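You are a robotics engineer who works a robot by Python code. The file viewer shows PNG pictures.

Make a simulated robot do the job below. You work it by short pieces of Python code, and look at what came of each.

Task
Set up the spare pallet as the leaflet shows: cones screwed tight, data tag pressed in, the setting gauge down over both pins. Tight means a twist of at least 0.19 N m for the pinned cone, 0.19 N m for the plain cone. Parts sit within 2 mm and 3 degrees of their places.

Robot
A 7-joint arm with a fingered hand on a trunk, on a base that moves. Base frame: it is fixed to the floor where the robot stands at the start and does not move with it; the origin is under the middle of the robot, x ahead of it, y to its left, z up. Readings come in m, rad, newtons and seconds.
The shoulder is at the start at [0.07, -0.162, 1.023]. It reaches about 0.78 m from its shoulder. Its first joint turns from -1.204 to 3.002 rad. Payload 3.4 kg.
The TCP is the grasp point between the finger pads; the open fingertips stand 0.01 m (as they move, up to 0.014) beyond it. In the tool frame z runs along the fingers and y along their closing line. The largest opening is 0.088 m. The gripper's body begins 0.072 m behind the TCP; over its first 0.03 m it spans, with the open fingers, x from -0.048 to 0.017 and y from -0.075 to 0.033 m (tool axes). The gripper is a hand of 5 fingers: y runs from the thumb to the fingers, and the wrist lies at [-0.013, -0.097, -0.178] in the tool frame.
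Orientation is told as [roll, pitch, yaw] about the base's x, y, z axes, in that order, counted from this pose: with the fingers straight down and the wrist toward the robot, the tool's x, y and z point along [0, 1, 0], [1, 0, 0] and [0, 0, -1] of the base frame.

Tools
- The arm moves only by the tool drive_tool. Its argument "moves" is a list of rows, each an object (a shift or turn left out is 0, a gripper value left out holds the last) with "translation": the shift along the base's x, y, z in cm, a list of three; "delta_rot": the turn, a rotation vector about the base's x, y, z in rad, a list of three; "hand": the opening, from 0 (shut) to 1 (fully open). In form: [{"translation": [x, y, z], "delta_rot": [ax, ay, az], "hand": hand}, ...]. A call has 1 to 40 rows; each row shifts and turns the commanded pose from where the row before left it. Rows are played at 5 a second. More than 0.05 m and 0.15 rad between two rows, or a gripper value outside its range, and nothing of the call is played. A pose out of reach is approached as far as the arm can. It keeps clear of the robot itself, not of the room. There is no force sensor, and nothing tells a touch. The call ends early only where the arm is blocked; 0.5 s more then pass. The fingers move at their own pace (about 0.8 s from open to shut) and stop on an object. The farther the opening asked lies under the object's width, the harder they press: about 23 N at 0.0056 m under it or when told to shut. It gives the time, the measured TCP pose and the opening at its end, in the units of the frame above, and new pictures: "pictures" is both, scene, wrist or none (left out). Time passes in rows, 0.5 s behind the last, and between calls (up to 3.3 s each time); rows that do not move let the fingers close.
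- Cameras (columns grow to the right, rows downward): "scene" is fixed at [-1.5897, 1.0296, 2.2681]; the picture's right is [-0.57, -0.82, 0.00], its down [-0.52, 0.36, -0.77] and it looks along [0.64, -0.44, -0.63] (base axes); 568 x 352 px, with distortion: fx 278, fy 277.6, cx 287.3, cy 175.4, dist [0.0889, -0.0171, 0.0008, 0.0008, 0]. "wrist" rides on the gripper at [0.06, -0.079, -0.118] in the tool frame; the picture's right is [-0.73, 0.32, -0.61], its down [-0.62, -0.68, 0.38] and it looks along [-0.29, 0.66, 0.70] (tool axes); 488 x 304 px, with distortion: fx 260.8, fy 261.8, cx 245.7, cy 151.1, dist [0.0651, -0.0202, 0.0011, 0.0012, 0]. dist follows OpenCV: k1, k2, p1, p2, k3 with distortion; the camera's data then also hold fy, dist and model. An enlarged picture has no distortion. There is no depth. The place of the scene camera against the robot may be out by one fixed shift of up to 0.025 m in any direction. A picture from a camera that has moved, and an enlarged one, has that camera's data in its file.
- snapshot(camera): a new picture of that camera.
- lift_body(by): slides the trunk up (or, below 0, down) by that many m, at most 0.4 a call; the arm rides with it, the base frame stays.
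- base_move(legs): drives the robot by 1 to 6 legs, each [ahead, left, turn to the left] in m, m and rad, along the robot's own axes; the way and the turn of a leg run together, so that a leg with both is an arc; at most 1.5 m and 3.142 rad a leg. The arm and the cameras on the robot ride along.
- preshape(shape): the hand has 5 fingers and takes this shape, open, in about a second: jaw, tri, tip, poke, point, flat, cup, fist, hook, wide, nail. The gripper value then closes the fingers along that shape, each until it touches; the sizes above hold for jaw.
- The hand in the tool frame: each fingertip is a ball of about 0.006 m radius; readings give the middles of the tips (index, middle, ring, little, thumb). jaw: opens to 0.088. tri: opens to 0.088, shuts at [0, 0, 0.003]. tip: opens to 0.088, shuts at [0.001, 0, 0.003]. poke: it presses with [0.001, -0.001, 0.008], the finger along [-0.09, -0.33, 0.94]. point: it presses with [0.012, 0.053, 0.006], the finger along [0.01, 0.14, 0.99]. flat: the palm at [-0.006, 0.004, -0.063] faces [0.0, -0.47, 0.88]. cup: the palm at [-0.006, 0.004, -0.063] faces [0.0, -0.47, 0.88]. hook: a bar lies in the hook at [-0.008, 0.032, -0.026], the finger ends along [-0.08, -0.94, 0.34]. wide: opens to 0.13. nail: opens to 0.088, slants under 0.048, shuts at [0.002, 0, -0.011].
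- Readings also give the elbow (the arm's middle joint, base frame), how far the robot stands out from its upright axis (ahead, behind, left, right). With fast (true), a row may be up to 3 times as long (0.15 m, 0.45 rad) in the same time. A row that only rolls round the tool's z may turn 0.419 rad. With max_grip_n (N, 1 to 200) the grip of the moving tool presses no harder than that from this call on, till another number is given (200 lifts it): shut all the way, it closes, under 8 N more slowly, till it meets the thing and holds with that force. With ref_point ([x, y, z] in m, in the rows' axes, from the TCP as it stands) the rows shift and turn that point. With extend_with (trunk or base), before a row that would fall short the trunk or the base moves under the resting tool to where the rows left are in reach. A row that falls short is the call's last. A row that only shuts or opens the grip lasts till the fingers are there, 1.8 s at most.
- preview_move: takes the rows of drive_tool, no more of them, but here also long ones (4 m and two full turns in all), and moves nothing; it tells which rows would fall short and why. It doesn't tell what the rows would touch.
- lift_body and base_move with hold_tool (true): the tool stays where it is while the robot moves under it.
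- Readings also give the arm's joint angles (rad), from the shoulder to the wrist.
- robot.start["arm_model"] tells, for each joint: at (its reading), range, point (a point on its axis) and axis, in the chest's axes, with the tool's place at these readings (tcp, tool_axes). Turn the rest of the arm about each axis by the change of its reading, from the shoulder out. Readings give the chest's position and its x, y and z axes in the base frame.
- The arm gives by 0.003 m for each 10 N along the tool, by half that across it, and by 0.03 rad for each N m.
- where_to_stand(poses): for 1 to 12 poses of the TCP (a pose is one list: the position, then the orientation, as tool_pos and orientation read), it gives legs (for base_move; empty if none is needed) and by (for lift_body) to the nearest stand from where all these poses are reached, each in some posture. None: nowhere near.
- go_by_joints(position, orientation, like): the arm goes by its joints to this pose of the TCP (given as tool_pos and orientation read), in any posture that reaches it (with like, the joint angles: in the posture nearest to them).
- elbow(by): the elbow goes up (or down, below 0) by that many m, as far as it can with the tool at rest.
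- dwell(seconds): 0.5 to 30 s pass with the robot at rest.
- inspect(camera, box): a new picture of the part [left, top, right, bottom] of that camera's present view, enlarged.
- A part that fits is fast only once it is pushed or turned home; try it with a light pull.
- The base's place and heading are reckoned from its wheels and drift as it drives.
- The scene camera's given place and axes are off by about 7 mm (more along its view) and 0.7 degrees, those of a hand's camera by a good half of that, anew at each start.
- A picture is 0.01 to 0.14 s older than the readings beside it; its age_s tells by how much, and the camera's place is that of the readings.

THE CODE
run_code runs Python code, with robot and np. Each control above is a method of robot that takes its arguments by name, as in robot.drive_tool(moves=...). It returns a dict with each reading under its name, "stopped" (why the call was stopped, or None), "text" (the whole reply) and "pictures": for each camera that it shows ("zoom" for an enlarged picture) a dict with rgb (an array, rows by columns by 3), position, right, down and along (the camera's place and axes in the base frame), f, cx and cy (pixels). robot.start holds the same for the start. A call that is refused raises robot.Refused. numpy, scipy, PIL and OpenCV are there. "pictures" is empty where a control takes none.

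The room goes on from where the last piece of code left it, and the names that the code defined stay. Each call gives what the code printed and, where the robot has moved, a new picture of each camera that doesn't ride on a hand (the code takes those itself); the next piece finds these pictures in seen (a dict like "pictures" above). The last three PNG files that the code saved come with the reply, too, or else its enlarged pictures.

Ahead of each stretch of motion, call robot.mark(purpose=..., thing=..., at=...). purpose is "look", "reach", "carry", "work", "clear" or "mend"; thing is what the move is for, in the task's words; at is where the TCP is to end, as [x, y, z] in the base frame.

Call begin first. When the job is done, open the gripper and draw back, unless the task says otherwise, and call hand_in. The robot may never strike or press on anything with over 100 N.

Request:
begin()

```text
The code runs in /workdir/runs/start0.
time_s: 0.0
tool_pos: [0.3139, 0.1164, 1.1753]
orientation: [0.003, -0.002, 0.001]
finger_gap: 0.0878
shape: jaw
fingertips: [[0.0045, 0.0483, 0.0021], [-0.0076, 0.0504, 0.0029], [-0.0229, 0.0502, -0.0007], [-0.0348, 0.0488, -0.0157], [0.0004, -0.0509, 0.0008]]
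joint angles: [2.93, 0.042, -1.831, 1.557, 2.299, -1.41, 1.358]
elbow: [0.1409, -0.1454, 1.326]
trunk travel left (down, up): [-0.509, 0.431]
robot x, y, heading: [-0.0006, 0.001, 0.001]
stands out: [0.377, 0.261, 0.261, 0.261]
chest position: [0.0001, -0.0008, 1.0236]
chest axes: [[1.0, 0.0, 0.0], [0.0, 1.0, 0.0005], [0.0, -0.0005, 1.0]]
at 0 s; pictures: scene
```

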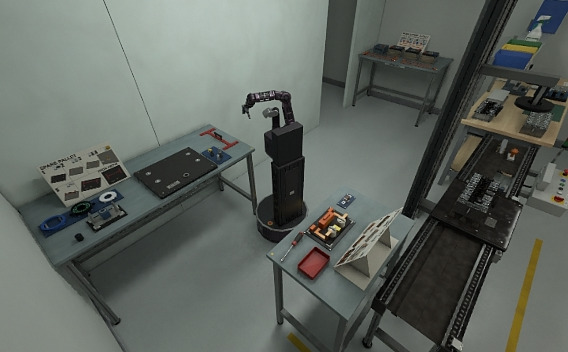

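```python
import numpy as np, json
from PIL import Image
print({k:v for k,v in robot.start.items() if k not in ('pictures','text')})
r=robot.inspect(camera='scene',box=[30,135,140,215]); Image.fromarray(r['pictures']['zoom']['rgb']).save('a.png'); print(r['pictures']['zoom']['rgb'].shape)
r=robot.inspect(camera='scene',box=[125,115,255,205]); Image.fromarray(r['pictures']['zoom']['rgb']).save('b.png')
r=robot.inspect(camera='scene',box=[25,175,145,255]); Image.fromarray(r['pictures']['zoom']['rgb']).save('c.png')
print({k:v for k,v in r['pictures']['zoom'].items() if k!='rgb'})
print(r['text'])
```

```text
{'stopped': None, 'time_s': 0.0, 'tool_pos': [0.3139, 0.1164, 1.1753], 'orientation': [0.003, -0.002, 0.001], 'finger_gap': 0.0878, 'shape': 'jaw', 'fingertips': [[0.0045, 0.0483, 0.0021], [-0.0076, 0.0504, 0.0029], [-0.0229, 0.0502, -0.0007], [-0.0348, 0.0488, -0.0157], [0.0004, -0.0509, 0.0008]], 'joint angles': [2.93, 0.042, -1.831, 1.557, 2.299, -1.41, 1.358], 'elbow': [0.1409, -0.1454, 1.326], 'trunk travel left (down, up)': [-0.509, 0.431], 'robot x, y, heading': [-0.0006, 0.001, 0.001], 'stands out': [0.377, 0.261, 0.261, 0.261], 'chest position': [0.0001, -0.0008, 1.0236], 'chest axes': [[1.0, 0.0, 0.0], [0.0, 1.0, 0.0005], [0.0, -0.0005, 1.0]], 'arm_model': {'at': [2.93058, 0.04189, -1.8305, 1.55771, 2.2986, -1.41005, 1.35752], 'range': [[-1.15192, 2.96706], [-0.40143, 2.56563], [-2.56563, 2.56563], [0.03491, 2.51327], [-2.86234, 2.86234], [-1.41372, 1.41372], [-3.00197, 3.00197]], 'point': [[0.07, -0.0946, 0.0], [0.07, -0.1611, 0.0001], [0.0894, -0.165, 0.0906], [0.1421, -0.1464, 0.3015], [0.1699, -0.0673, 0.3292], [0.2164, 0.104, 0.3289], [0.2495, 0.104, 0.2849]], 'axis': [[0.0, -1.0, 0.0005], [0.9778, -0.0001, -0.2095], [0.2093, -0.0414, 0.977], [-0.9428,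 0.2567, 0.2128], [0.2623, 0.965, -0.0018], [0.7809, -0.2111, 0.5879], [0.6016, 0.0009, -0.7988]], 'slides': [False, False, False, False, False, False, False], 'tcp': [0.3133, 0.1168, 0.151], 'tool_axes': [[-0.001, 1.0, 0.0004], [1.0, 0.001, -0.0003], [-0.0003, 0.0004, -1.0]]}}
(351, 568, 3)
{'position': array([-1.5897,  1.0296,  2.2681]), 'right': array([-0.5703, -0.8214,  0.    ]), 'down': array([-0.5207,  0.3616, -0.7734]), 'along': array([ 0.6353, -0.4411, -0.6339]), 'f': 1249.6, 'cx': 1152.8, 'cy': 2.4, 'age_s': 0.079}
4.49 times; it has an f, cx and cy of its own
at 0 s; pictures: a.png, b.png, c.png
```

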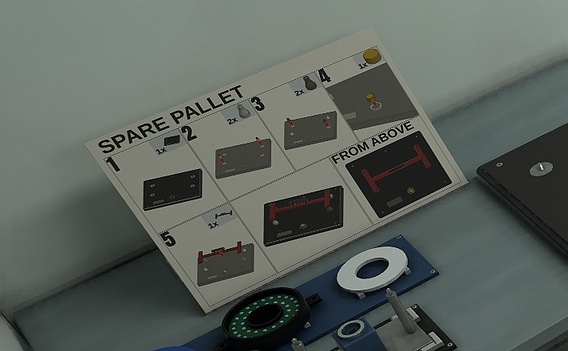

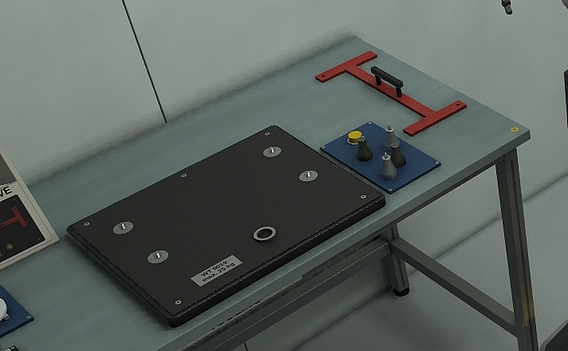

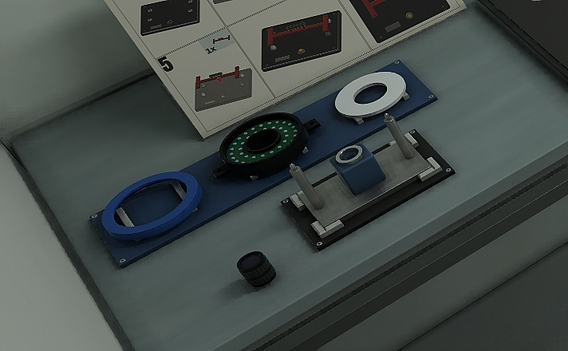

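```python
def zoom(cam,box,name,scale=2):
    r=robot.inspect(camera=cam,box=box); p=r['pictures']['zoom']
    im=Image.fromarray(p['rgb']); im=im.resize((im.width*scale,im.height*scale),Image.LANCZOS); im.save(name)
    print(name,{k:v for k,v in p.items() if k in('f','cx','cy')},p['rgb'].shape,r['text'])
    return p
z1=zoom('scene',[40,145,100,185],'a.png')
z2=zoom('scene',[75,140,135,180],'b.png')
z3=zoom('scene',[55,165,135,210],'c.png')
```

```text
a.png {'f': 2516.8, 'cx': 2167.3, 'cy': 267.2} (351, 568, 3) 9.05 times; it has an f, cx and cy of its own
b.png {'f': 2491.6, 'cx': 1864.2, 'cy': 310.9} (351, 568, 3) 8.96 times; it has an f, cx and cy of its own
c.png {'f': 2165.4, 'cx': 1726.5, 'cy': 83.9} (351, 568, 3) 7.79 times; it has an f, cx and cy of its own
at 0 s; pictures: a.png, b.png, c.png
```

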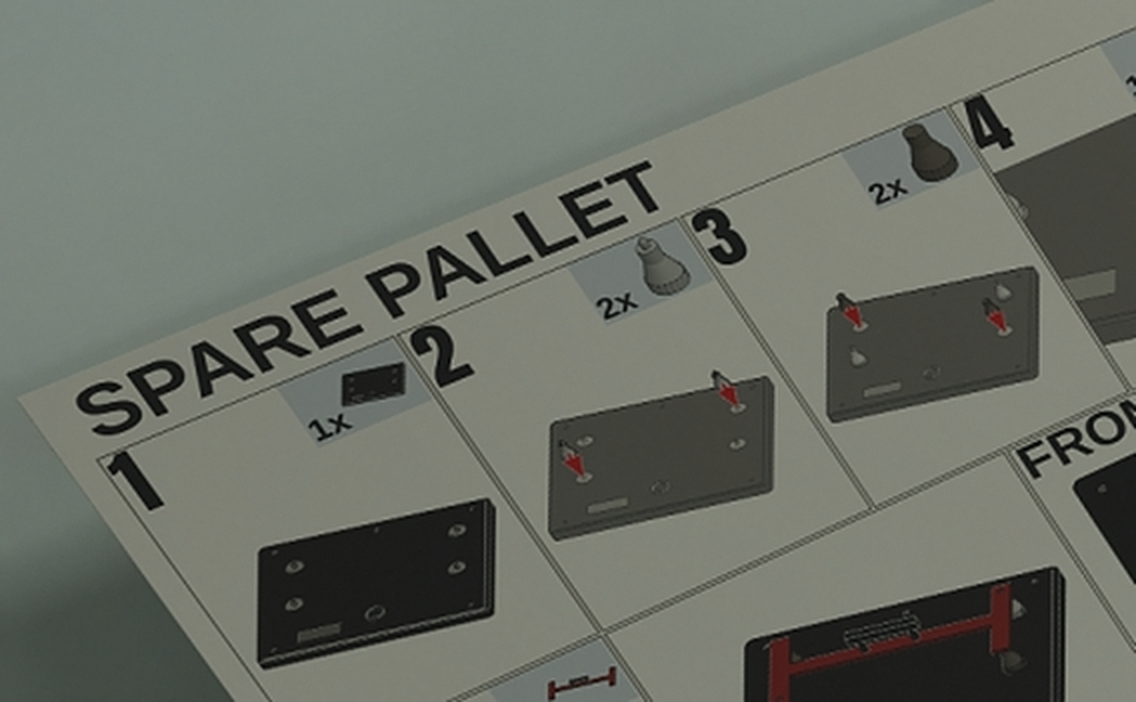

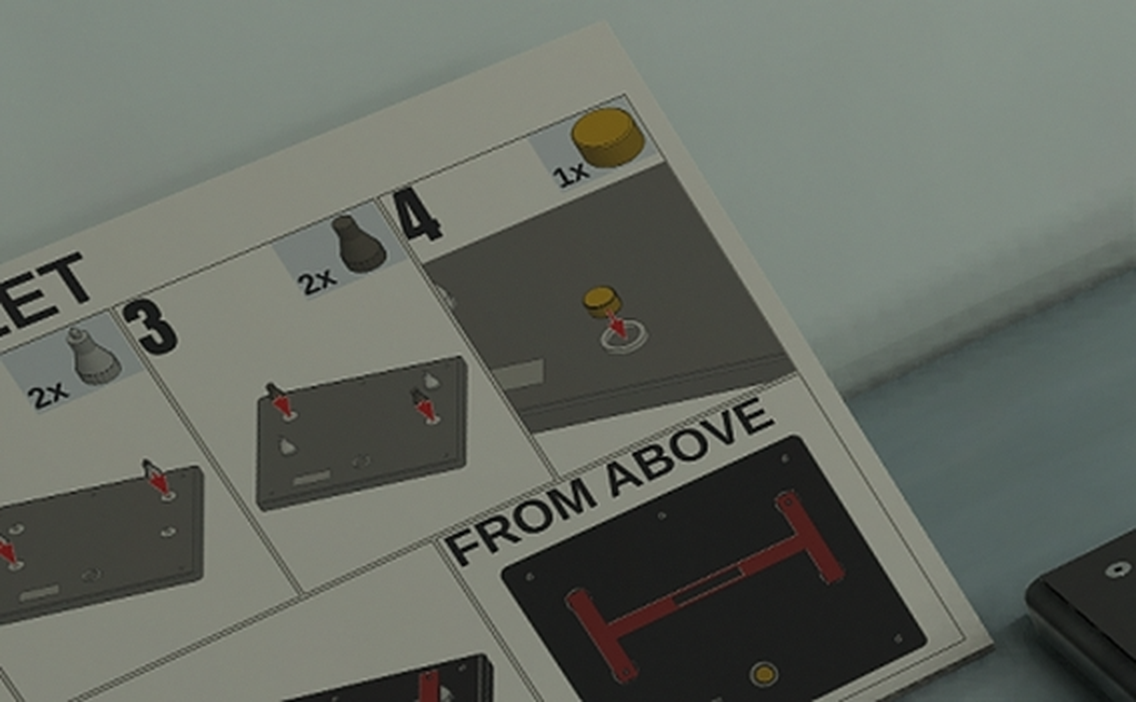

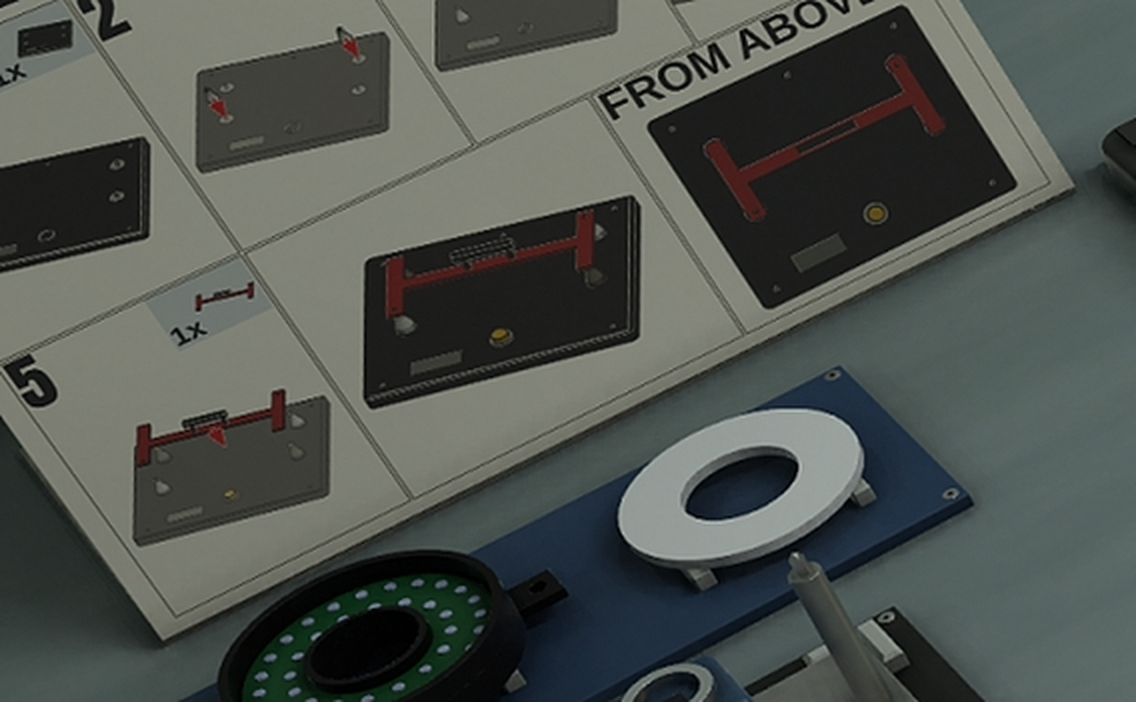

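```python
z4=zoom('scene',[195,140,235,170],'a.png')
z5=zoom('scene',[195,120,245,152],'b.png')
z6=zoom('scene',[132,140,220,202],'c.png')
```

```text
a.png {'f': 3261.3, 'cx': 1126.1, 'cy': 414.3} (351, 568, 3) 11.73 times; it has an f, cx and cy of its own
b.png {'f': 3053.5, 'cx': 1017.8, 'cy': 606.4} (351, 568, 3) 10.98 times; it has an f, cx and cy of its own
c.png {'f': 1581.0, 'cx': 905.5, 'cy': 200.4} (351, 568, 3) 5.69 times; it has an f, cx and cy of its own
at 0 s; pictures: a.png, b.png, c.png
```

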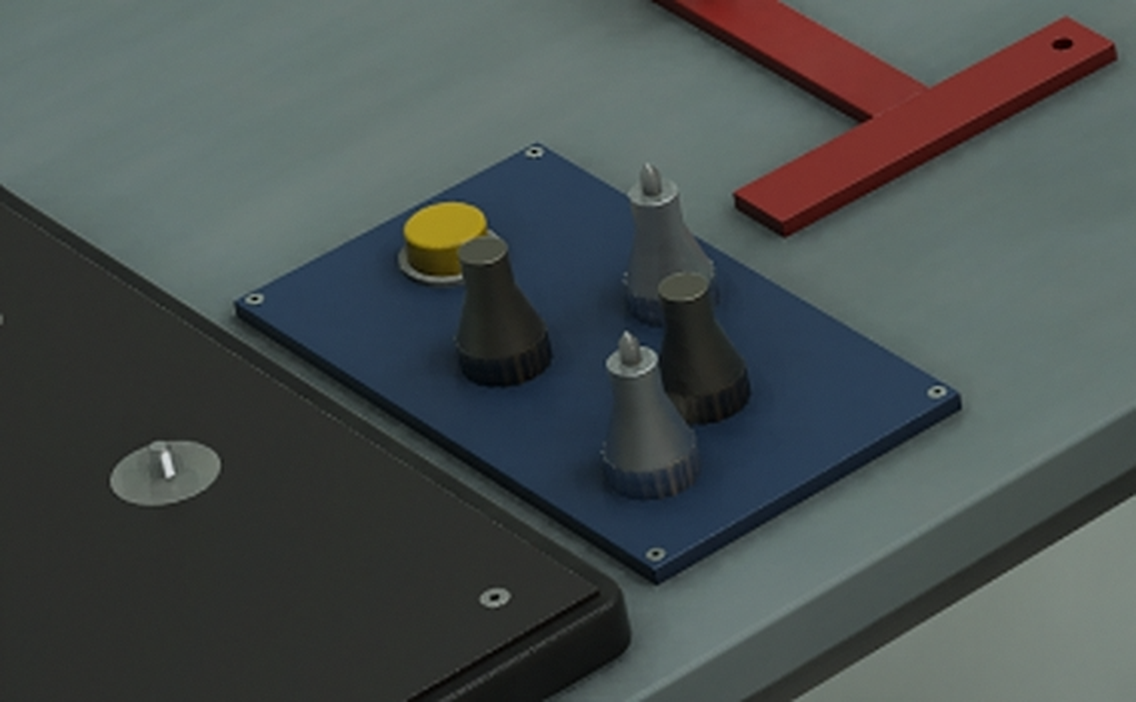

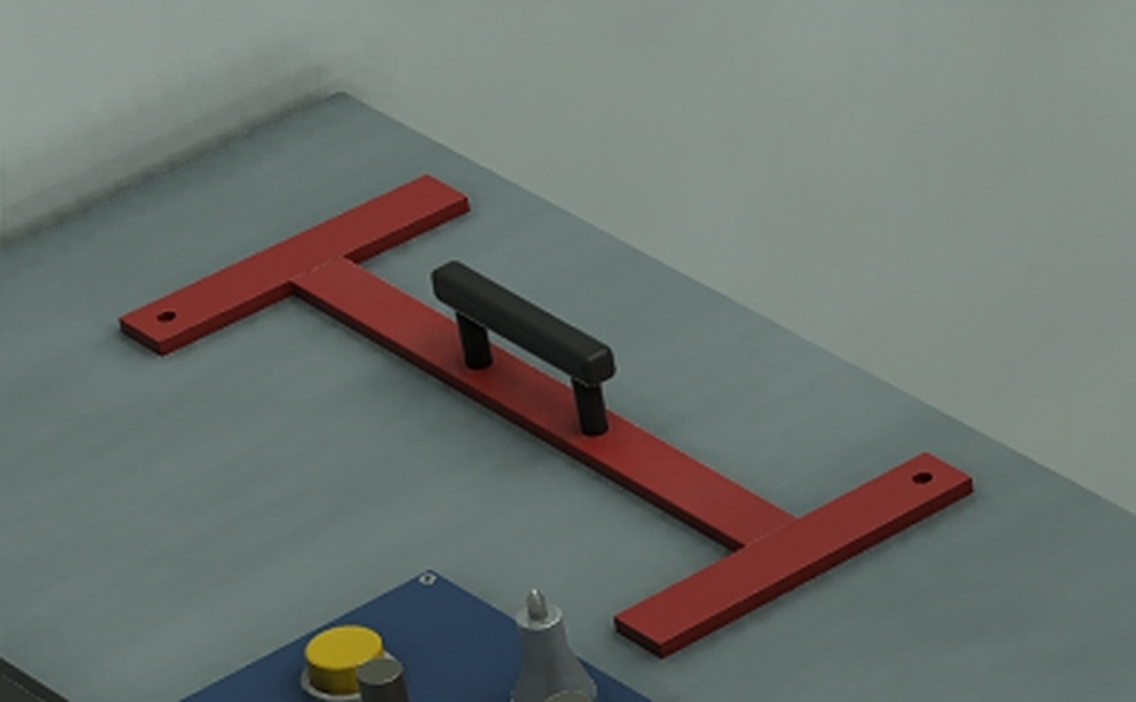

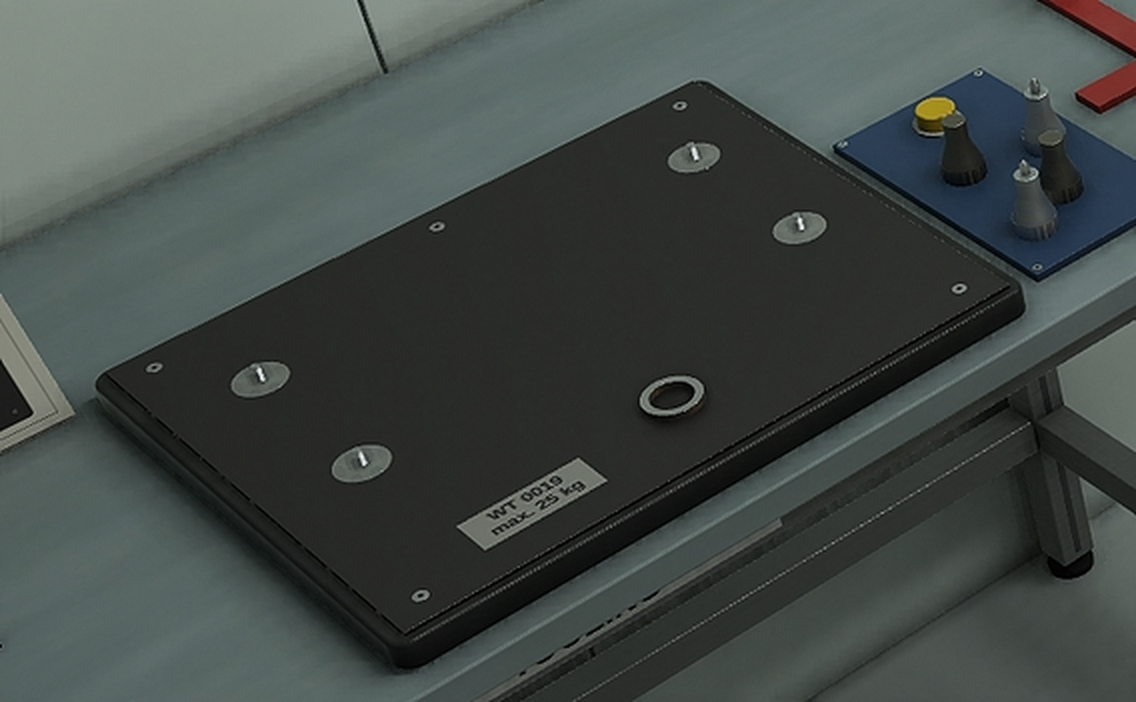

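```python
z7=zoom('scene',[200,130,300,230],'a.png')
z8=zoom('scene',[230,75,320,145],'b.png')
z9=zoom('scene',[0,100,330,352],'c.png')
def ray(p,u,v,s=1):
    u=(u+0.5)/s-0.5; v=(v+0.5)/s-0.5
    d=np.array(p['along'])+np.array(p['right'])*(u-p['cx'])/p['f']+np.array(p['down'])*(v-p['cy'])/p['f']
    return np.array(p['position']),d/np.linalg.norm(d)
def onz(p,u,v,z,s=1):
    o,d=ray(p,u,v,s); return o+d*(z-o[2])/d[2]
def proj(p,X,s=1):
    d=np.array(X)-p['position']; 
    u=p['cx']+p['f']*(d@p['right'])/(d@p['along']); v=p['cy']+p['f']*(d@p['down'])/(d@p['along'])
    return np.array([(u+0.5)*s-0.5,(v+0.5)*s-0.5])
print(robot.start['pictures']['scene'].keys())
```

```text
a.png {'f': 977.9, 'cx': 413.9, 'cy': 159.4} (351, 568, 3) 3.52 times; it has an f, cx and cy of its own
b.png {'f': 1410.9, 'cx': 346.1, 'cy': 504.7} (351, 568, 3) 5.08 times; it has an f, cx and cy of its own
c.png {'f': 397.0, 'cx': 398.1, 'cy': 106.8} (351, 568, 3) 1.43 times; it has an f, cx and cy of its own
dict_keys(['position', 'right', 'down', 'along', 'f', 'cx', 'cy', 'fy', 'dist', 'model', 'age_s', 'rgb'])
at 0 s; pictures: a.png, b.png, c.png
```

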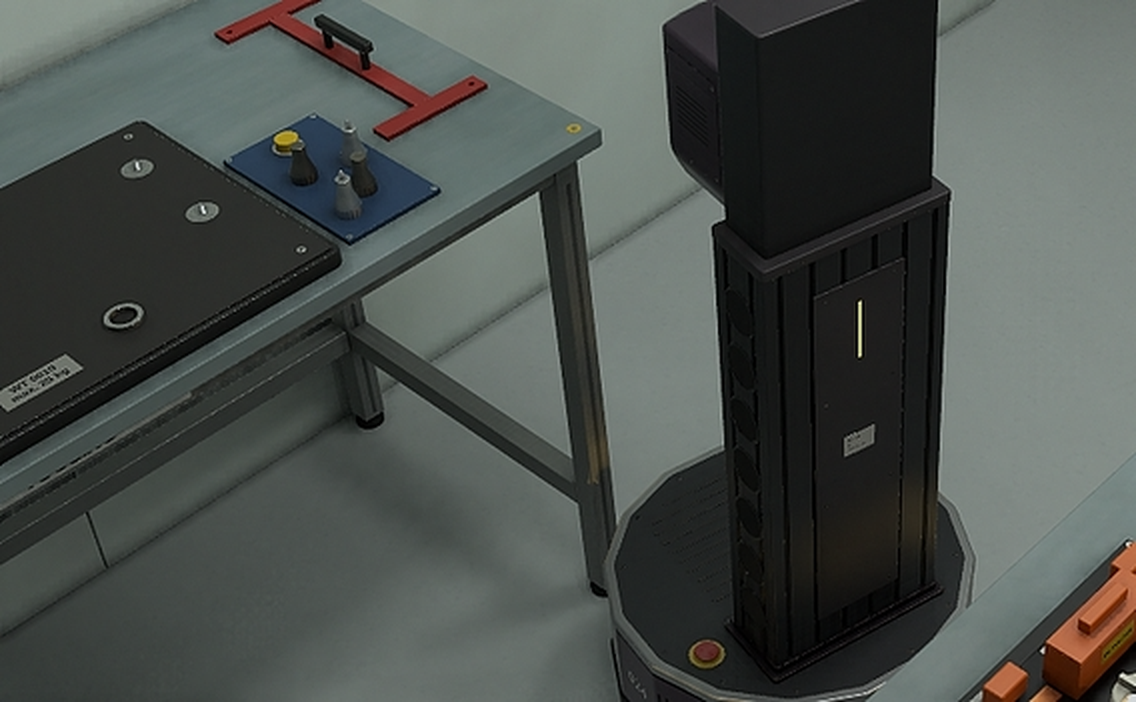

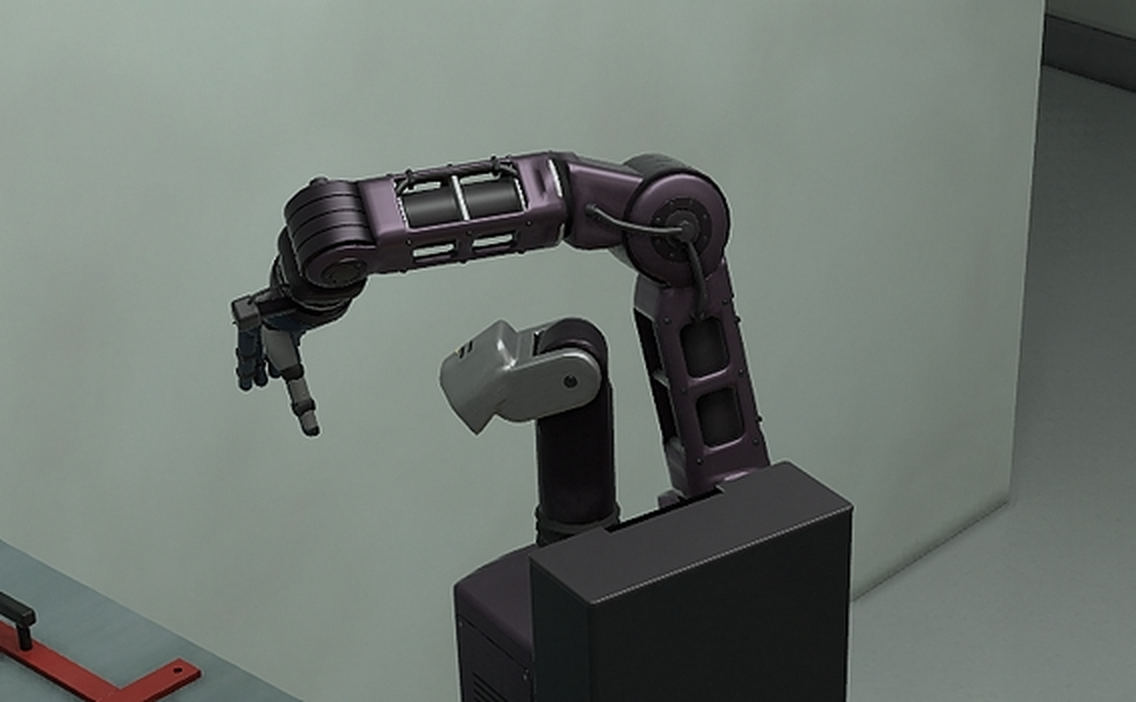

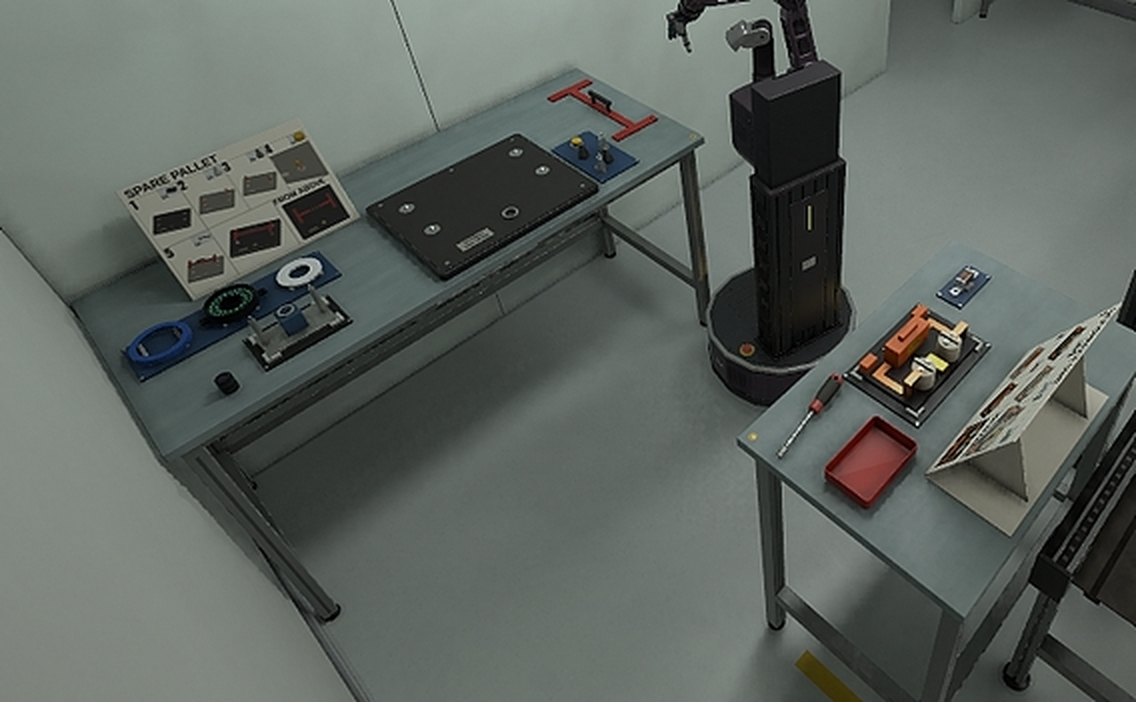

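```python
np.set_printoptions(precision=4,suppress=True)
print('feet',onz(z7,602,590,0.0,2),onz(z7,370,422,0.0,2),onz(z9,331,612,0,2))
for z in (0.75,0.8,0.85,0.9):
    print(z,'corner FR',onz(z7,601,130,z,2),'RR',onz(z5,342,92,z,2),'FL',onz(z9,166,459,z,2),'RL',onz(z9,70,302,z,2))
print(proj(z8,[0.3139+0.0483,0.1164+0.0045,1.1753-0.002],2),proj(z8,[0.3139-0.0509,0.1164,1.1753],2))
s=robot.snapshot(camera='wrist'); p=s['pictures']['wrist']; print({k:v for k,v in p.items() if k!='rgb'})
Image.fromarray(p['rgb']).resize((976,608),Image.LANCZOS).save('a.png')
```

```text
feet [0.3364 0.1235 0.    ] [0.904  0.2574 0.    ] [-0.0158  1.5223  0.    ]
0.75 corner FR [ 0.4523 -0.004   0.75  ] RR [1.1543 0.1666 0.75  ] FL [0.0246 1.5915 0.75  ] RL [0.7304 1.7696 0.75  ]
0.8 corner FR [0.3851 0.03   0.8   ] RR [1.0639 0.195  0.8   ] FL [-0.0286  1.5729  0.8   ] RL [0.6539 1.7452 0.8   ]
0.85 corner FR [0.3178 0.0641 0.85  ] RR [0.9735 0.2234 0.85  ] FL [-0.0818  1.5544  0.85  ] RL [0.5775 1.7208 0.85  ]
0.9 corner FR [0.2506 0.0981 0.9   ] RR [0.8832 0.2519 0.9   ] FL [-0.1349  1.5359  0.9   ] RL [0.5011 1.6964 0.9   ]
[249.4492 407.7737] [312.1334 451.4619]
{'position': array([0.2352, 0.1744, 1.2927]), 'right': array([ 0.3244, -0.7267,  0.6055]), 'down': array([-0.6805, -0.6239, -0.3843]), 'along': array([ 0.657 , -0.2874, -0.697 ]), 'f': 260.8, 'cx': 245.7, 'cy': 151.1, 'fy': 261.8, 'dist': array([ 0.0651, -0.0202,  0.0011,  0.0012,  0.    ]), 'model': 'radial', 'age_s': 0.024}
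at 0 s; pictures: a.png
```

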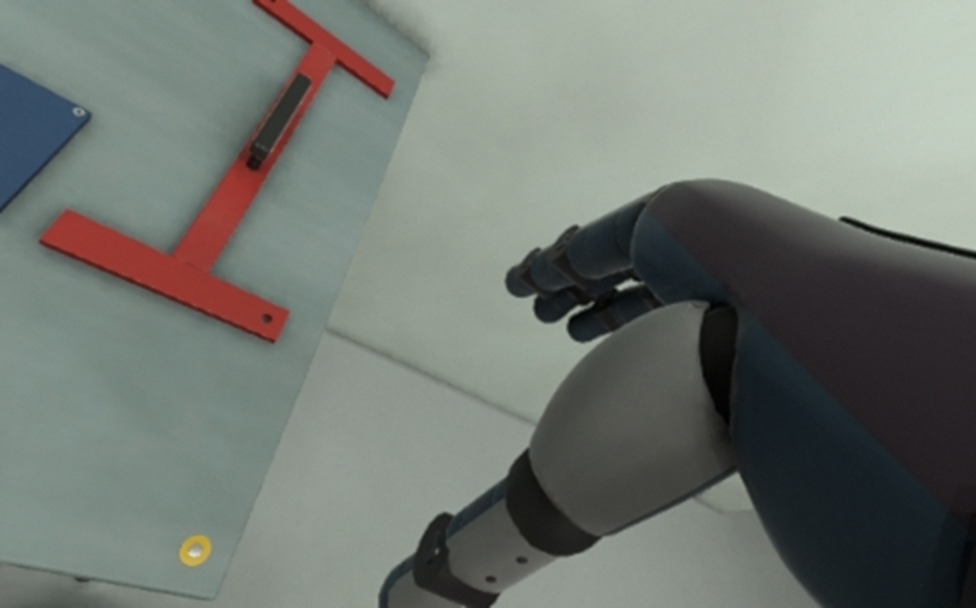

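```python
import cv2
def ray(p,u,v,s=1):
    u=(u+0.5)/s-0.5; v=(v+0.5)/s-0.5
    if 'dist' in p:
        K=np.array([[p['f'],0,p['cx']],[0,p['fy'],p['cy']],[0,0,1]])
        x,y=cv2.undistortPointsIter(np.array([[[u,v]]],float),K,np.array(p['dist']),None,None,(3,50,1e-9))[0,0] if hasattr(cv2,'undistortPointsIter') else cv2.undistortPoints(np.array([[[u,v]]],float),K,np.array(p['dist']))[0,0]
    else:
        x=(u-p['cx'])/p['f']; y=(v-p['cy'])/p['f']
    d=np.array(p['along'])+np.array(p['right'])*x+np.array(p['down'])*y
    return np.array(p['position']),d/np.linalg.norm(d)
def proj(p,X,s=1):
    d=np.array(X)-p['position']; x=(d@p['right'])/(d@p['along']); y=(d@p['down'])/(d@p['along'])
    fy=p['f']
    if 'dist' in p:
        k1,k2,p1,p2,k3=p['dist']; r2=x*x+y*y; k=1+k1*r2+k2*r2*r2+k3*r2**3
        x,y=x*k+2*p1*x*y+p2*(r2+2*x*x), y*k+p1*(r2+2*y*y)+2*p2*x*y; fy=p['fy']
    u=p['cx']+p['f']*x; v=p['cy']+fy*y
    return np.array([(u+0.5)*s-0.5,(v+0.5)*s-0.5])
def tri(*rays):
    A=np.zeros((3,3));b=np.zeros(3)
    for o,d in rays:
        M=np.eye(3)-np.outer(d,d);A+=M;b+=M@o
    X=np.linalg.solve(A,b)
    return X,[round(float(np.linalg.norm(np.cross(X-o,d))),4) for o,d in rays]
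w0=p
print(tri(ray(w0,266,318,2),ray(z5,922,478,2)))
print(tri(ray(w0,79,111,2),ray(z4,534,152,2)))
print(tri(ray(w0,195,550,2),ray(z7,573,128,2)))
print(tri(ray(w0,429,54,2),ray(z5,342,92,2)))
print(tri(ray(w0,213,598,2),ray(z7,601,130,2)))
zw=zoom('wrist',[0,0,240,180],'a.png')
zw2=zoom('wrist',[0,130,240,304],'b.png')
```

```text
(array([0.4406, 0.1792, 0.8974]), [0.0028, 0.0028])
(array([0.4982, 0.3738, 0.8861]), [0.0053, 0.0053])
(array([0.2903, 0.1171, 0.8884]), [0.0001, 0.0001])
(array([0.9095, 0.2413, 0.8774]), [0.0071, 0.0071])
(array([0.2736, 0.0885, 0.8831]), [0.0019, 0.0019])
a.png {'f': 454.6, 'cx': 413.4, 'cy': 257.9} (308, 488, 3) 1.74 times; it has an f, cx and cy of its own
b.png {'f': 472.3, 'cx': 429.5, 'cy': 37.9} (308, 488, 3) 1.81 times; it has an f, cx and cy of its own
at 0 s; pictures: a.png, b.png
```

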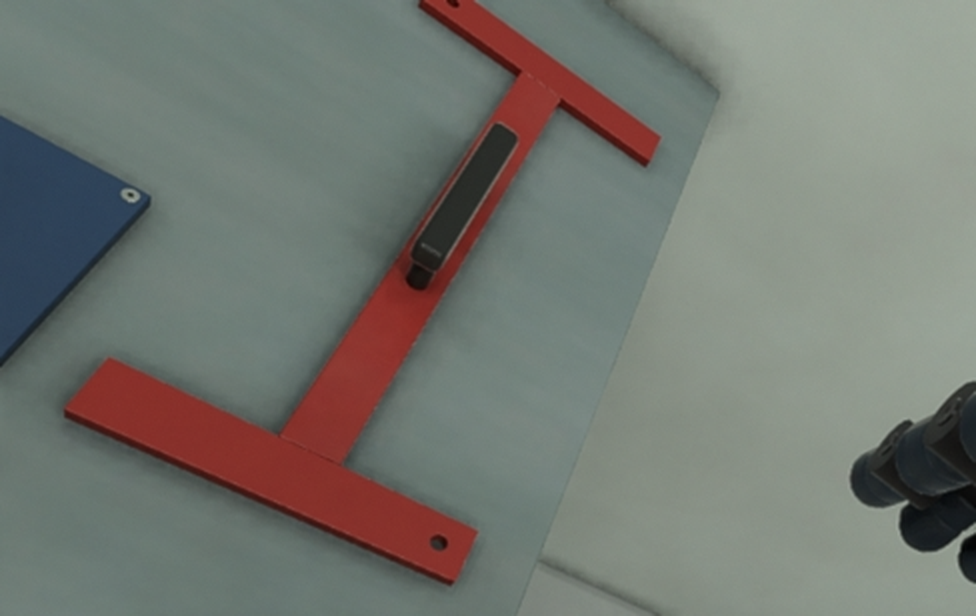

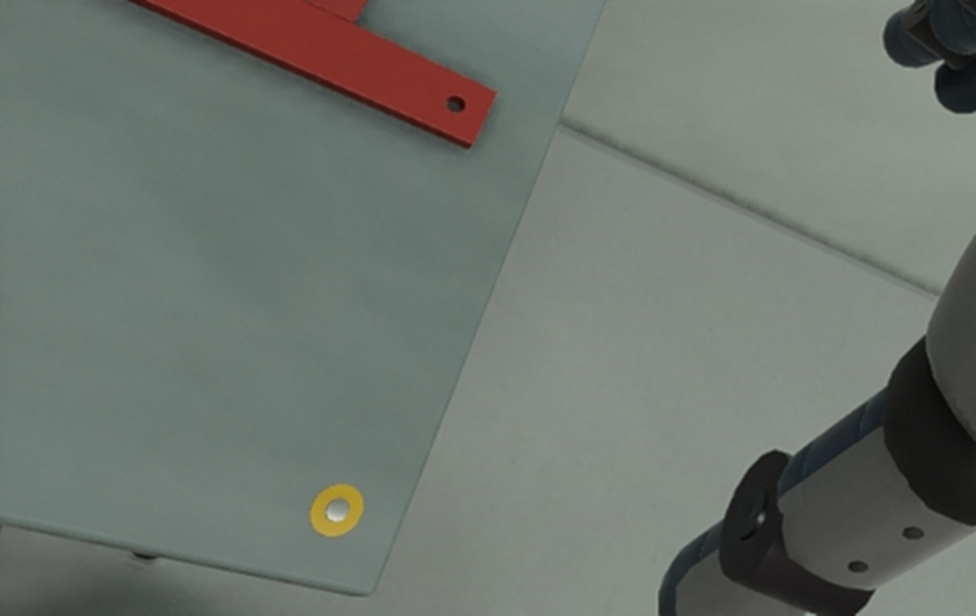

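```python
ZT=0.885
pts={'sRR':(z6,694,158,ZT+.028),'sFR':(z6,800,228,ZT+.028),'sRL':(z6,260,380,ZT+.028),'sFL':(z6,362,464,ZT+.028),'sock':(z6,672,396,ZT+.034),
'scrRR':(z6,680,105,ZT+.028),'scrFR':(z6,959,288,ZT+.028),'scrFL':(z6,421,596,ZT+.028),'scrRL':(z6,154,368,ZT+.028),'scrRM':(z6,437,227,ZT+.028),
'pinA':(z4,649,473,ZT+.006),'pinB':(z4,671,300,ZT+.006),'plA':(z4,705,398,ZT+.006),'plB':(z4,504,362,ZT+.006),'tag':(z4,450,258,ZT+.008),
'b1':(z4,534,152,ZT+.006),'b2':(z4,254,299,ZT+.006),'b3':(z4,655,553,ZT+.006),'b4':(z4,937,392,ZT+.006),
'h1':(z5,922,478,ZT+.008),'h2':(z5,166,317,ZT+.008),'cFR':(z7,601,130,ZT),'cRR':(z5,342,92,ZT),'cFL':(z9,166,459,ZT)}
R0={k:onz(p,u,v,z,2) for k,(p,u,v,z) in pts.items()}
for k,v in R0.items(): print(k,v)
d=lambda a,b:np.linalg.norm(R0[a]-R0[b])
print(d('sRR','sFR'),d('sRL','sFL'),d('sRR','sRL'),d('sFR','sFL'),d('sRR','sFL'),d('h1','h2'))
v=R0['cFL']-R0['cFR'];print(np.degrees(np.arctan2(-v[0],v[1])))
v=R0['sFL']-R0['sFR'];print(np.degrees(np.arctan2(-v[0],v[1])))
# cone size
def h_on_axis(p,u,v,xy,s=2):
    o,dd=ray(p,u,v,s); t=((np.array(xy[:2])-o[:2])@dd[:2])/(dd[:2]@dd[:2]); return o+t*dd
print(h_on_axis(z4,631,360,R0['pinA']),h_on_axis(z4,627,333,R0['pinA']),h_on_axis(z4,483,249,R0['plB']),h_on_axis(z4,445,226,R0['tag']))
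dist=(R0['pinA']-z4['position'])@z4['along']; print('mm/px',dist/z4['f']/2*1000)
za=zoom('scene',[208,148,226,167],'a.png')
zb=zoom('scene',[180,145,204,165],'b.png')
zc=zoom('scene',[172,170,196,185],'c.png')
```

```text
sRR [0.4791 0.6082 0.913 ]
sFR [0.349  0.5756 0.913 ]
sRL [0.3904 0.9423 0.913 ]
sFL [0.2604 0.9098 0.913 ]
sock [0.2053 0.7189 0.919 ]
scrRR [0.5541 0.5926 0.913 ]
scrFR [0.2159 0.5096 0.913 ]
scrFL [0.1084 0.915  0.913 ]
scrRL [0.4453 0.9986 0.913 ]
scrRM [0.5003 0.7913 0.913 ]
pinA [0.2814 0.4271 0.891 ]
pinB [0.3773 0.3756 0.891 ]
plA [0.3126 0.3914 0.891 ]
plB [0.3753 0.4422 0.891 ]
tag [0.4468 0.4328 0.893 ]
b1 [0.4988 0.3774 0.891 ]
b2 [0.4658 0.502  0.891 ]
b3 [0.2361 0.445  0.891 ]
b4 [0.268  0.3207 0.891 ]
h1 [0.4497 0.1783 0.893 ]
h2 [0.7524 0.3884 0.893 ]
cFR [0.2707 0.0879 0.885 ]
cRR [0.9103 0.2433 0.885 ]
cFL [-0.119   1.5415  0.885 ]
0.13409755039759852 0.13393209977601356 0.3457132529064076 0.3457242046848451 0.37256945380888573 0.3685213920380601
15.008632013123977
14.849574426959324
[0.2811 0.4258 0.94  ] [0.2809 0.4255 0.9515] [0.375  0.4414 0.9405] [0.4466 0.4322 0.9072]
mm/px 0.35683106227782047
a.png {'f': 4530.3, 'cx': 1423.1, 'cy': 466.4} (351, 568, 3) 16.30 times; it has an f, cx and cy of its own
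b.png {'f': 4530.3, 'cx': 1821.3, 'cy': 506.0} (351, 568, 3) 16.30 times; it has an f, cx and cy of its own
c.png {'f': 4530.3, 'cx': 1948.3, 'cy': 142.2} (351, 568, 3) 16.30 times; it has an f, cx and cy of its own
at 0 s; pictures: a.png, b.png, c.png
```

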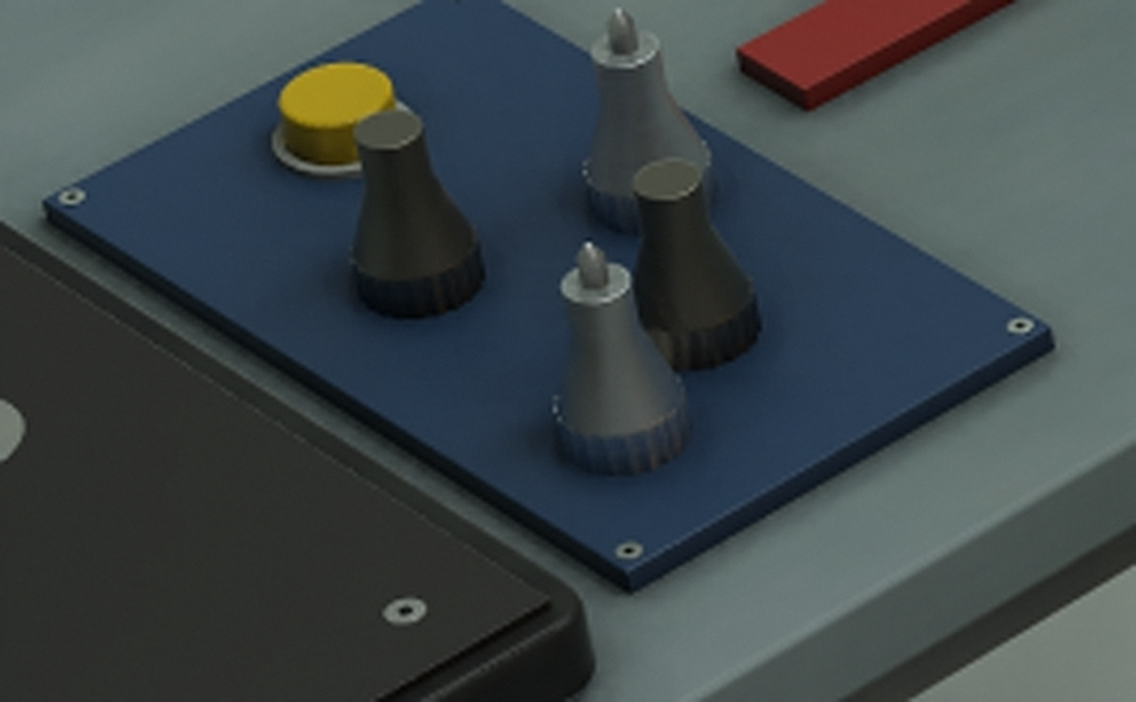

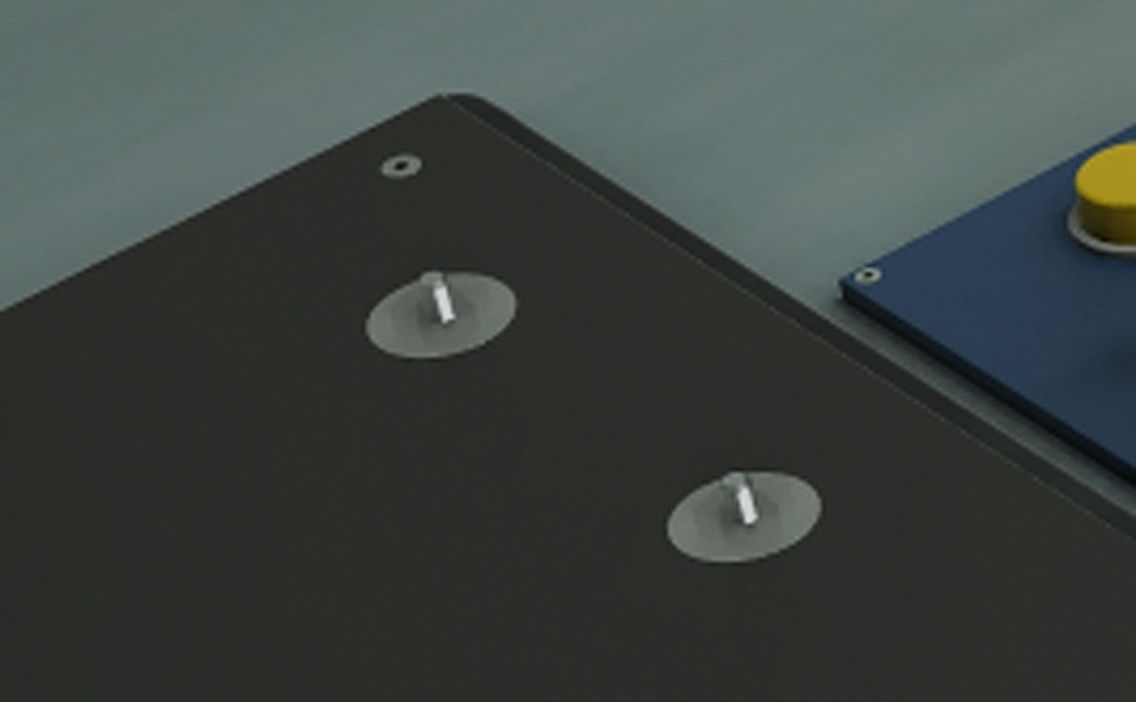

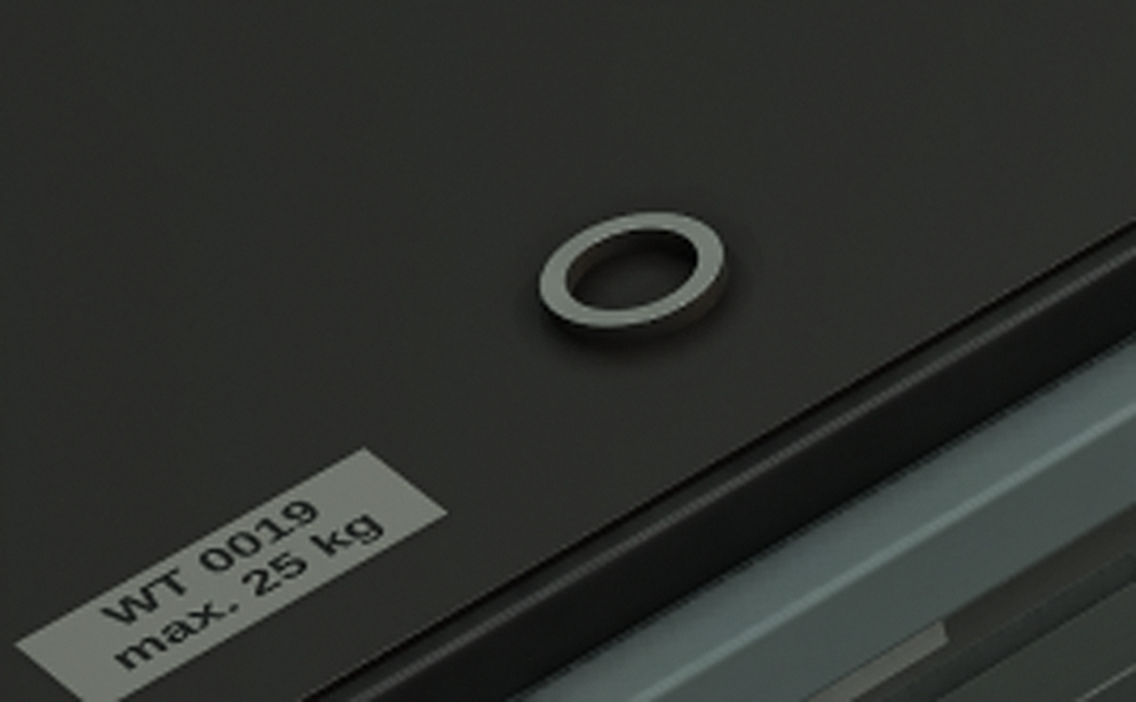

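```python
from scipy.spatial.transform import Rotation as Rot
AM=robot.start['arm_model']
Q0=np.array(AM['at']); RNG=np.array(AM['range']); PT=np.array(AM['point']); AX=np.array(AM['axis']); AX/=np.linalg.norm(AX,axis=1)[:,None]
TCP0=np.array(AM['tcp']); RT0=Rot.from_matrix(np.array(AM['tool_axes']).T).as_matrix()
RDOWN=np.array([[0,1,0],[1,0,0],[0,0,-1.]]).T
def rodr(a,t):
    K=np.array([[0,-a[2],a[1]],[a[2],0,-a[0]],[-a[1],a[0],0]]); return np.eye(3)+np.sin(t)*K+(1-np.cos(t))*K@K
def fk(q,full=False):
    R=np.eye(3);t=np.zeros(3);P=[];A=[]
    for i in range(7):
        P.append(R@PT[i]+t);A.append(R@AX[i])
        Ri=rodr(AX[i],q[i]-Q0[i]); ti=PT[i]-Ri@PT[i]
        t=R@ti+t;R=R@Ri
    p=R@TCP0+t; Rt=R@RT0
    if full: return p,Rt,np.array(P),np.array(A)
    return p,Rt
def Rori(o): return Rot.from_euler('xyz',o).as_matrix()@RDOWN
def logR(R):
    w=np.array([R[2,1]-R[1,2],R[0,2]-R[2,0],R[1,0]-R[0,1]])/2; s=np.linalg.norm(w); c=(np.trace(R)-1)/2
    return w if s<1e-9 else w/s*np.arctan2(s,c)
MID=RNG.mean(1);HALF=(RNG[:,1]-RNG[:,0])/2
def ik(p,R,q,it=40,null=0.15):
    q=q.copy()
    for k in range(it):
        pp,RR,P,A=fk(q,True)
        e=np.r_[p-pp,0.3*logR(R@RR.T)]
        J=np.vstack([np.cross(A,pp-P).T,0.3*A.T])
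        x=(q-MID)/HALF; g=-x**7/HALF
        free=np.ones(7)
        for rep in range(2):
            Jf=J*free; Ji=Jf.T@np.linalg.inv(Jf@Jf.T+1e-5*np.eye(6))
            dq=Ji@e+((np.diag(free)-Ji@Jf)@g*null if k<it-6 else 0)
            bad=((q>=RNG[:,1]-0.021)&(dq>0))|((q<=RNG[:,0]+0.021)&(dq<0))
            if not bad.any():break
            free[bad]=0
        m=np.abs(dq).max()
        if m>0.3:dq*=0.3/m
        q=np.clip(q+dq,RNG[:,0]+0.02,RNG[:,1]-0.02)
    pp,RR=fk(q); return q,np.linalg.norm(np.r_[p-pp,0.3*logR(R@RR.T)])
p_,R_,P_,A_=fk(np.zeros(7),True); print(p_,P_,A_)
import time;t=time.time()
def yawrange(p,q0=np.array([0.9,0.8,0,1.2,0,0,0.]),y0=0.6):
    q,e=ik(p,Rori([0,0,y0]),q0,60)
    if e>1e-3: return None
    out=[]
    for sg in(-1,1):
        qq=q;y=y0
        for i in range(30):
            q2,e=ik(p,Rori([0,0,y+sg*0.2]),qq,16)
            if e>1e-3 or np.abs(q2-qq).max()>0.9:break
            qq=q2;y+=sg*0.2
        out.append(round(y,1))
    return out,q
for z in(-0.1,-0.25,-0.35,-0.45):
    for xy in[(0.35,-0.16),(0.45,-0.16),(0.55,-0.16),(0.45,0.05),(0.45,-0.35),(0.35,-0.45)]:
        print(z,xy,yawrange(np.array([*xy,z])))
print(time.time()-t)
```

```text
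[ 0.0404 -0.1488 -0.7705] [[ 0.07   -0.0946  0.    ]
 [ 0.07   -0.1611 -0.    ]
 [ 0.07   -0.1612 -0.0927]
 [ 0.0985 -0.1613 -0.309 ]
 [ 0.07   -0.1613 -0.3925]
 [ 0.07   -0.1614 -0.57  ]
 [ 0.07   -0.1614 -0.6251]] [[ 0.     -1.      0.0005]
 [-1.      0.      0.0001]
 [-0.     -0.0005 -1.    ]
 [ 0.     -1.      0.0006]
 [-0.0001 -0.0006 -1.    ]
 [-0.0001 -1.      0.0005]
 [-0.0001 -0.0005 -1.    ]]
-0.1 (0.35, -0.16) None
-0.1 (0.45, -0.16) ([-1.4, 2.2], array([ 1.724 ,  1.1434, -1.4559,  2.1535,  1.4884, -1.1604,  0.4652]))
-0.1 (0.55, -0.16) ([-1.2, 1.6], array([ 1.688 ,  0.9182, -1.4687,  1.7059,  1.5358, -1.1212,  0.2191]))
-0.1 (0.45, 0.05) ([-1.2, 2.4], array([ 2.0154,  0.4521, -1.798 ,  2.0422,  1.3311, -1.0268,  1.1312]))
-0.1 (0.45, -0.35) ([-0.2, 1.4], array([ 1.1464,  1.4397, -0.8226,  1.7732,  1.761 , -1.2799, -0.281 ]))
-0.1 (0.35, -0.45) ([-0.2, 1.2], array([ 0.0361,  2.3591, -0.7656,  1.7156,  0.114 ,  0.8222,  1.5347]))
-0.25 (0.35, -0.16) None
-0.25 (0.45, -0.16) ([-1.8, 2.8], array([ 0.8408,  1.0767, -0.955 ,  2.1591,  1.0351, -1.1027,  0.3998]))
-0.25 (0.55, -0.16) ([-1.6, 2.0], array([ 1.0394,  0.863 , -1.0527,  1.7111,  1.1554, -1.069 ,  0.1548]))
-0.25 (0.45, 0.05) ([-1.4, 2.8], array([ 1.5628,  0.4465, -1.828 ,  2.0476,  0.8153, -1.0598,  1.2522]))
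-0.25 (0.45, -0.35) ([-0.6, 1.8], array([ 0.2944,  1.3456, -0.3433,  1.7784,  1.5854, -0.9671, -0.3946]))
-0.25 (0.35, -0.45) ([-0.8, 1.8], array([-0.7375,  1.1961,  0.8035,  1.7207,  1.7518, -1.1644, -0.8008]))
-0.35 (0.35, -0.16) ([-0.0, 5.0], array([ 0.0306,  1.0316, -0.5372,  2.3463,  0.6372, -1.0233,  0.3656]))
-0.35 (0.45, -0.16) ([-1.4, 3.6], array([ 0.4346,  0.9096, -0.7341,  2.0016,  0.8257, -1.0174,  0.2154]))
-0.35 (0.55, -0.16) ([-1.8, 2.0], array([ 0.7265,  0.729 , -0.8542,  1.5597,  0.9857, -0.9794, -0.0128]))
-0.35 (0.45, 0.05) ([-1.4, 2.8], array([ 0.9631,  0.4466, -1.4507,  1.8945,  0.513 , -1.1628,  0.9051]))
-0.35 (0.45, -0.35) ([-0.6, 0.6], array([-1.1103,  2.2238,  0.0118,  1.6279,  1.0275,  0.3176,  0.673 ]))
-0.35 (0.35, -0.45) ([-1.2, 2.0], array([-0.661 ,  1.2407,  0.3761,  1.5694,  1.8667, -0.841 , -1.0182]))
-0.45 (0.35, -0.16) ([-1.0, 4.8], array([-0.1274,  0.8059, -0.5009,  2.046 ,  0.5412, -0.8366,  0.1066]))
-0.45 (0.45, -0.16) ([-1.2, 3.4], array([ 0.2412,  0.7173, -0.6401,  1.7269,  0.732 , -0.8512, -0.026 ]))
-0.45 (0.55, -0.16) ([-1.8, 1.6], array([ 0.5855,  0.5743, -0.7928,  1.2676,  0.9504, -0.7905, -0.2438]))
-0.45 (0.45, 0.05) ([-0.6, 2.6], array([ 0.3265,  0.1799, -0.7944,  1.621 ,  0.2233, -1.0893,  0.225 ]))
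-0.45 (0.45, -0.35) ([-1.0, 1.8], array([ 0.3821,  1.0866, -0.845 ,  1.3428,  1.6901, -0.5596, -0.8034]))
-0.45 (0.35, -0.45) ([0.2, 1.8], array([-0.2176,  1.181 , -0.2624,  1.2784,  2.0607, -0.6802, -1.3308]))
4.249780178070068
at 0 s; pictures: none, as the robot has not moved
```

```python
H=np.radians(14.9); U=np.array([np.cos(H),np.sin(H),0]); V=np.array([-np.sin(H),np.cos(H),0])
for k,v in R0.items(): print(k,round(v@U,3),round(v@V,3))
for z in (0.25,0.3): print(z,[onz(z7,u,v,z,2) for u,v in[(727,625),(778,680),(943,592),(707,655),(607,570),(975,560)]])
g=(R0['h1']+R0['h2'])/2
def P(k,z,yaw): 
    p=R0[k] if isinstance(k,str) else k
    return [float(p[0]),float(p[1]),z,0,0,float(yaw)]
poses=[P('sFL',.93,H+2),P('sFL',.93,H-1),P('sRL',.93,H+1.8),P('sRL',.93,H-1),P('sRR',.93,H+1.7),P('sRR',.93,H-1.2),P('sFR',.93,H+2),P('pinA',.93,H),P('tag',.9,H),P('sock',.93,H)]
print(robot.where_to_stand(poses=poses)['text'])
print(robot.where_to_stand(poses=poses+[P(g,.93,H-np.pi/2)])['text'])
```

```text
sRR 0.619 0.465
sFR 0.485 0.467
sRL 0.62 0.81
sFL 0.486 0.812
sock 0.383 0.642
scrRR 0.688 0.43
scrFR 0.34 0.437
scrFL 0.34 0.856
scrRL 0.687 0.85
scrRM 0.687 0.636
pinA 0.382 0.34
pinB 0.461 0.266
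plA 0.403 0.298
plB 0.476 0.331
tag 0.543 0.303
b1 0.579 0.236
b2 0.579 0.365
b3 0.343 0.369
b4 0.341 0.241
h1 0.48 0.057
h2 0.827 0.182
cFR 0.284 0.015
cRR 0.942 0.001
cFL 0.281 1.52
0.25 [array([-0.0297,  0.1151,  0.25  ]), array([-0.1501,  0.1115,  0.25  ]), array([-0.1497, -0.1644,  0.25  ]), array([-0.0595,  0.1659,  0.25  ]), array([0.1532, 0.1987, 0.25  ]), array([-0.127 , -0.2387,  0.25  ])]
0.3 [array([-0.0684,  0.1377,  0.3   ]), array([-0.1858,  0.1342,  0.3   ]), array([-0.1854, -0.1348,  0.3   ]), array([-0.0974,  0.1873,  0.3   ]), array([0.11  , 0.2193, 0.3   ]), array([-0.1632, -0.2073,  0.3   ])]
legs: [[0.0, 0.675, 0.0], [0.0, 0.0, 1.047]]
by: 0.4
legs: None
by: None
at 0 s; pictures: scene
```

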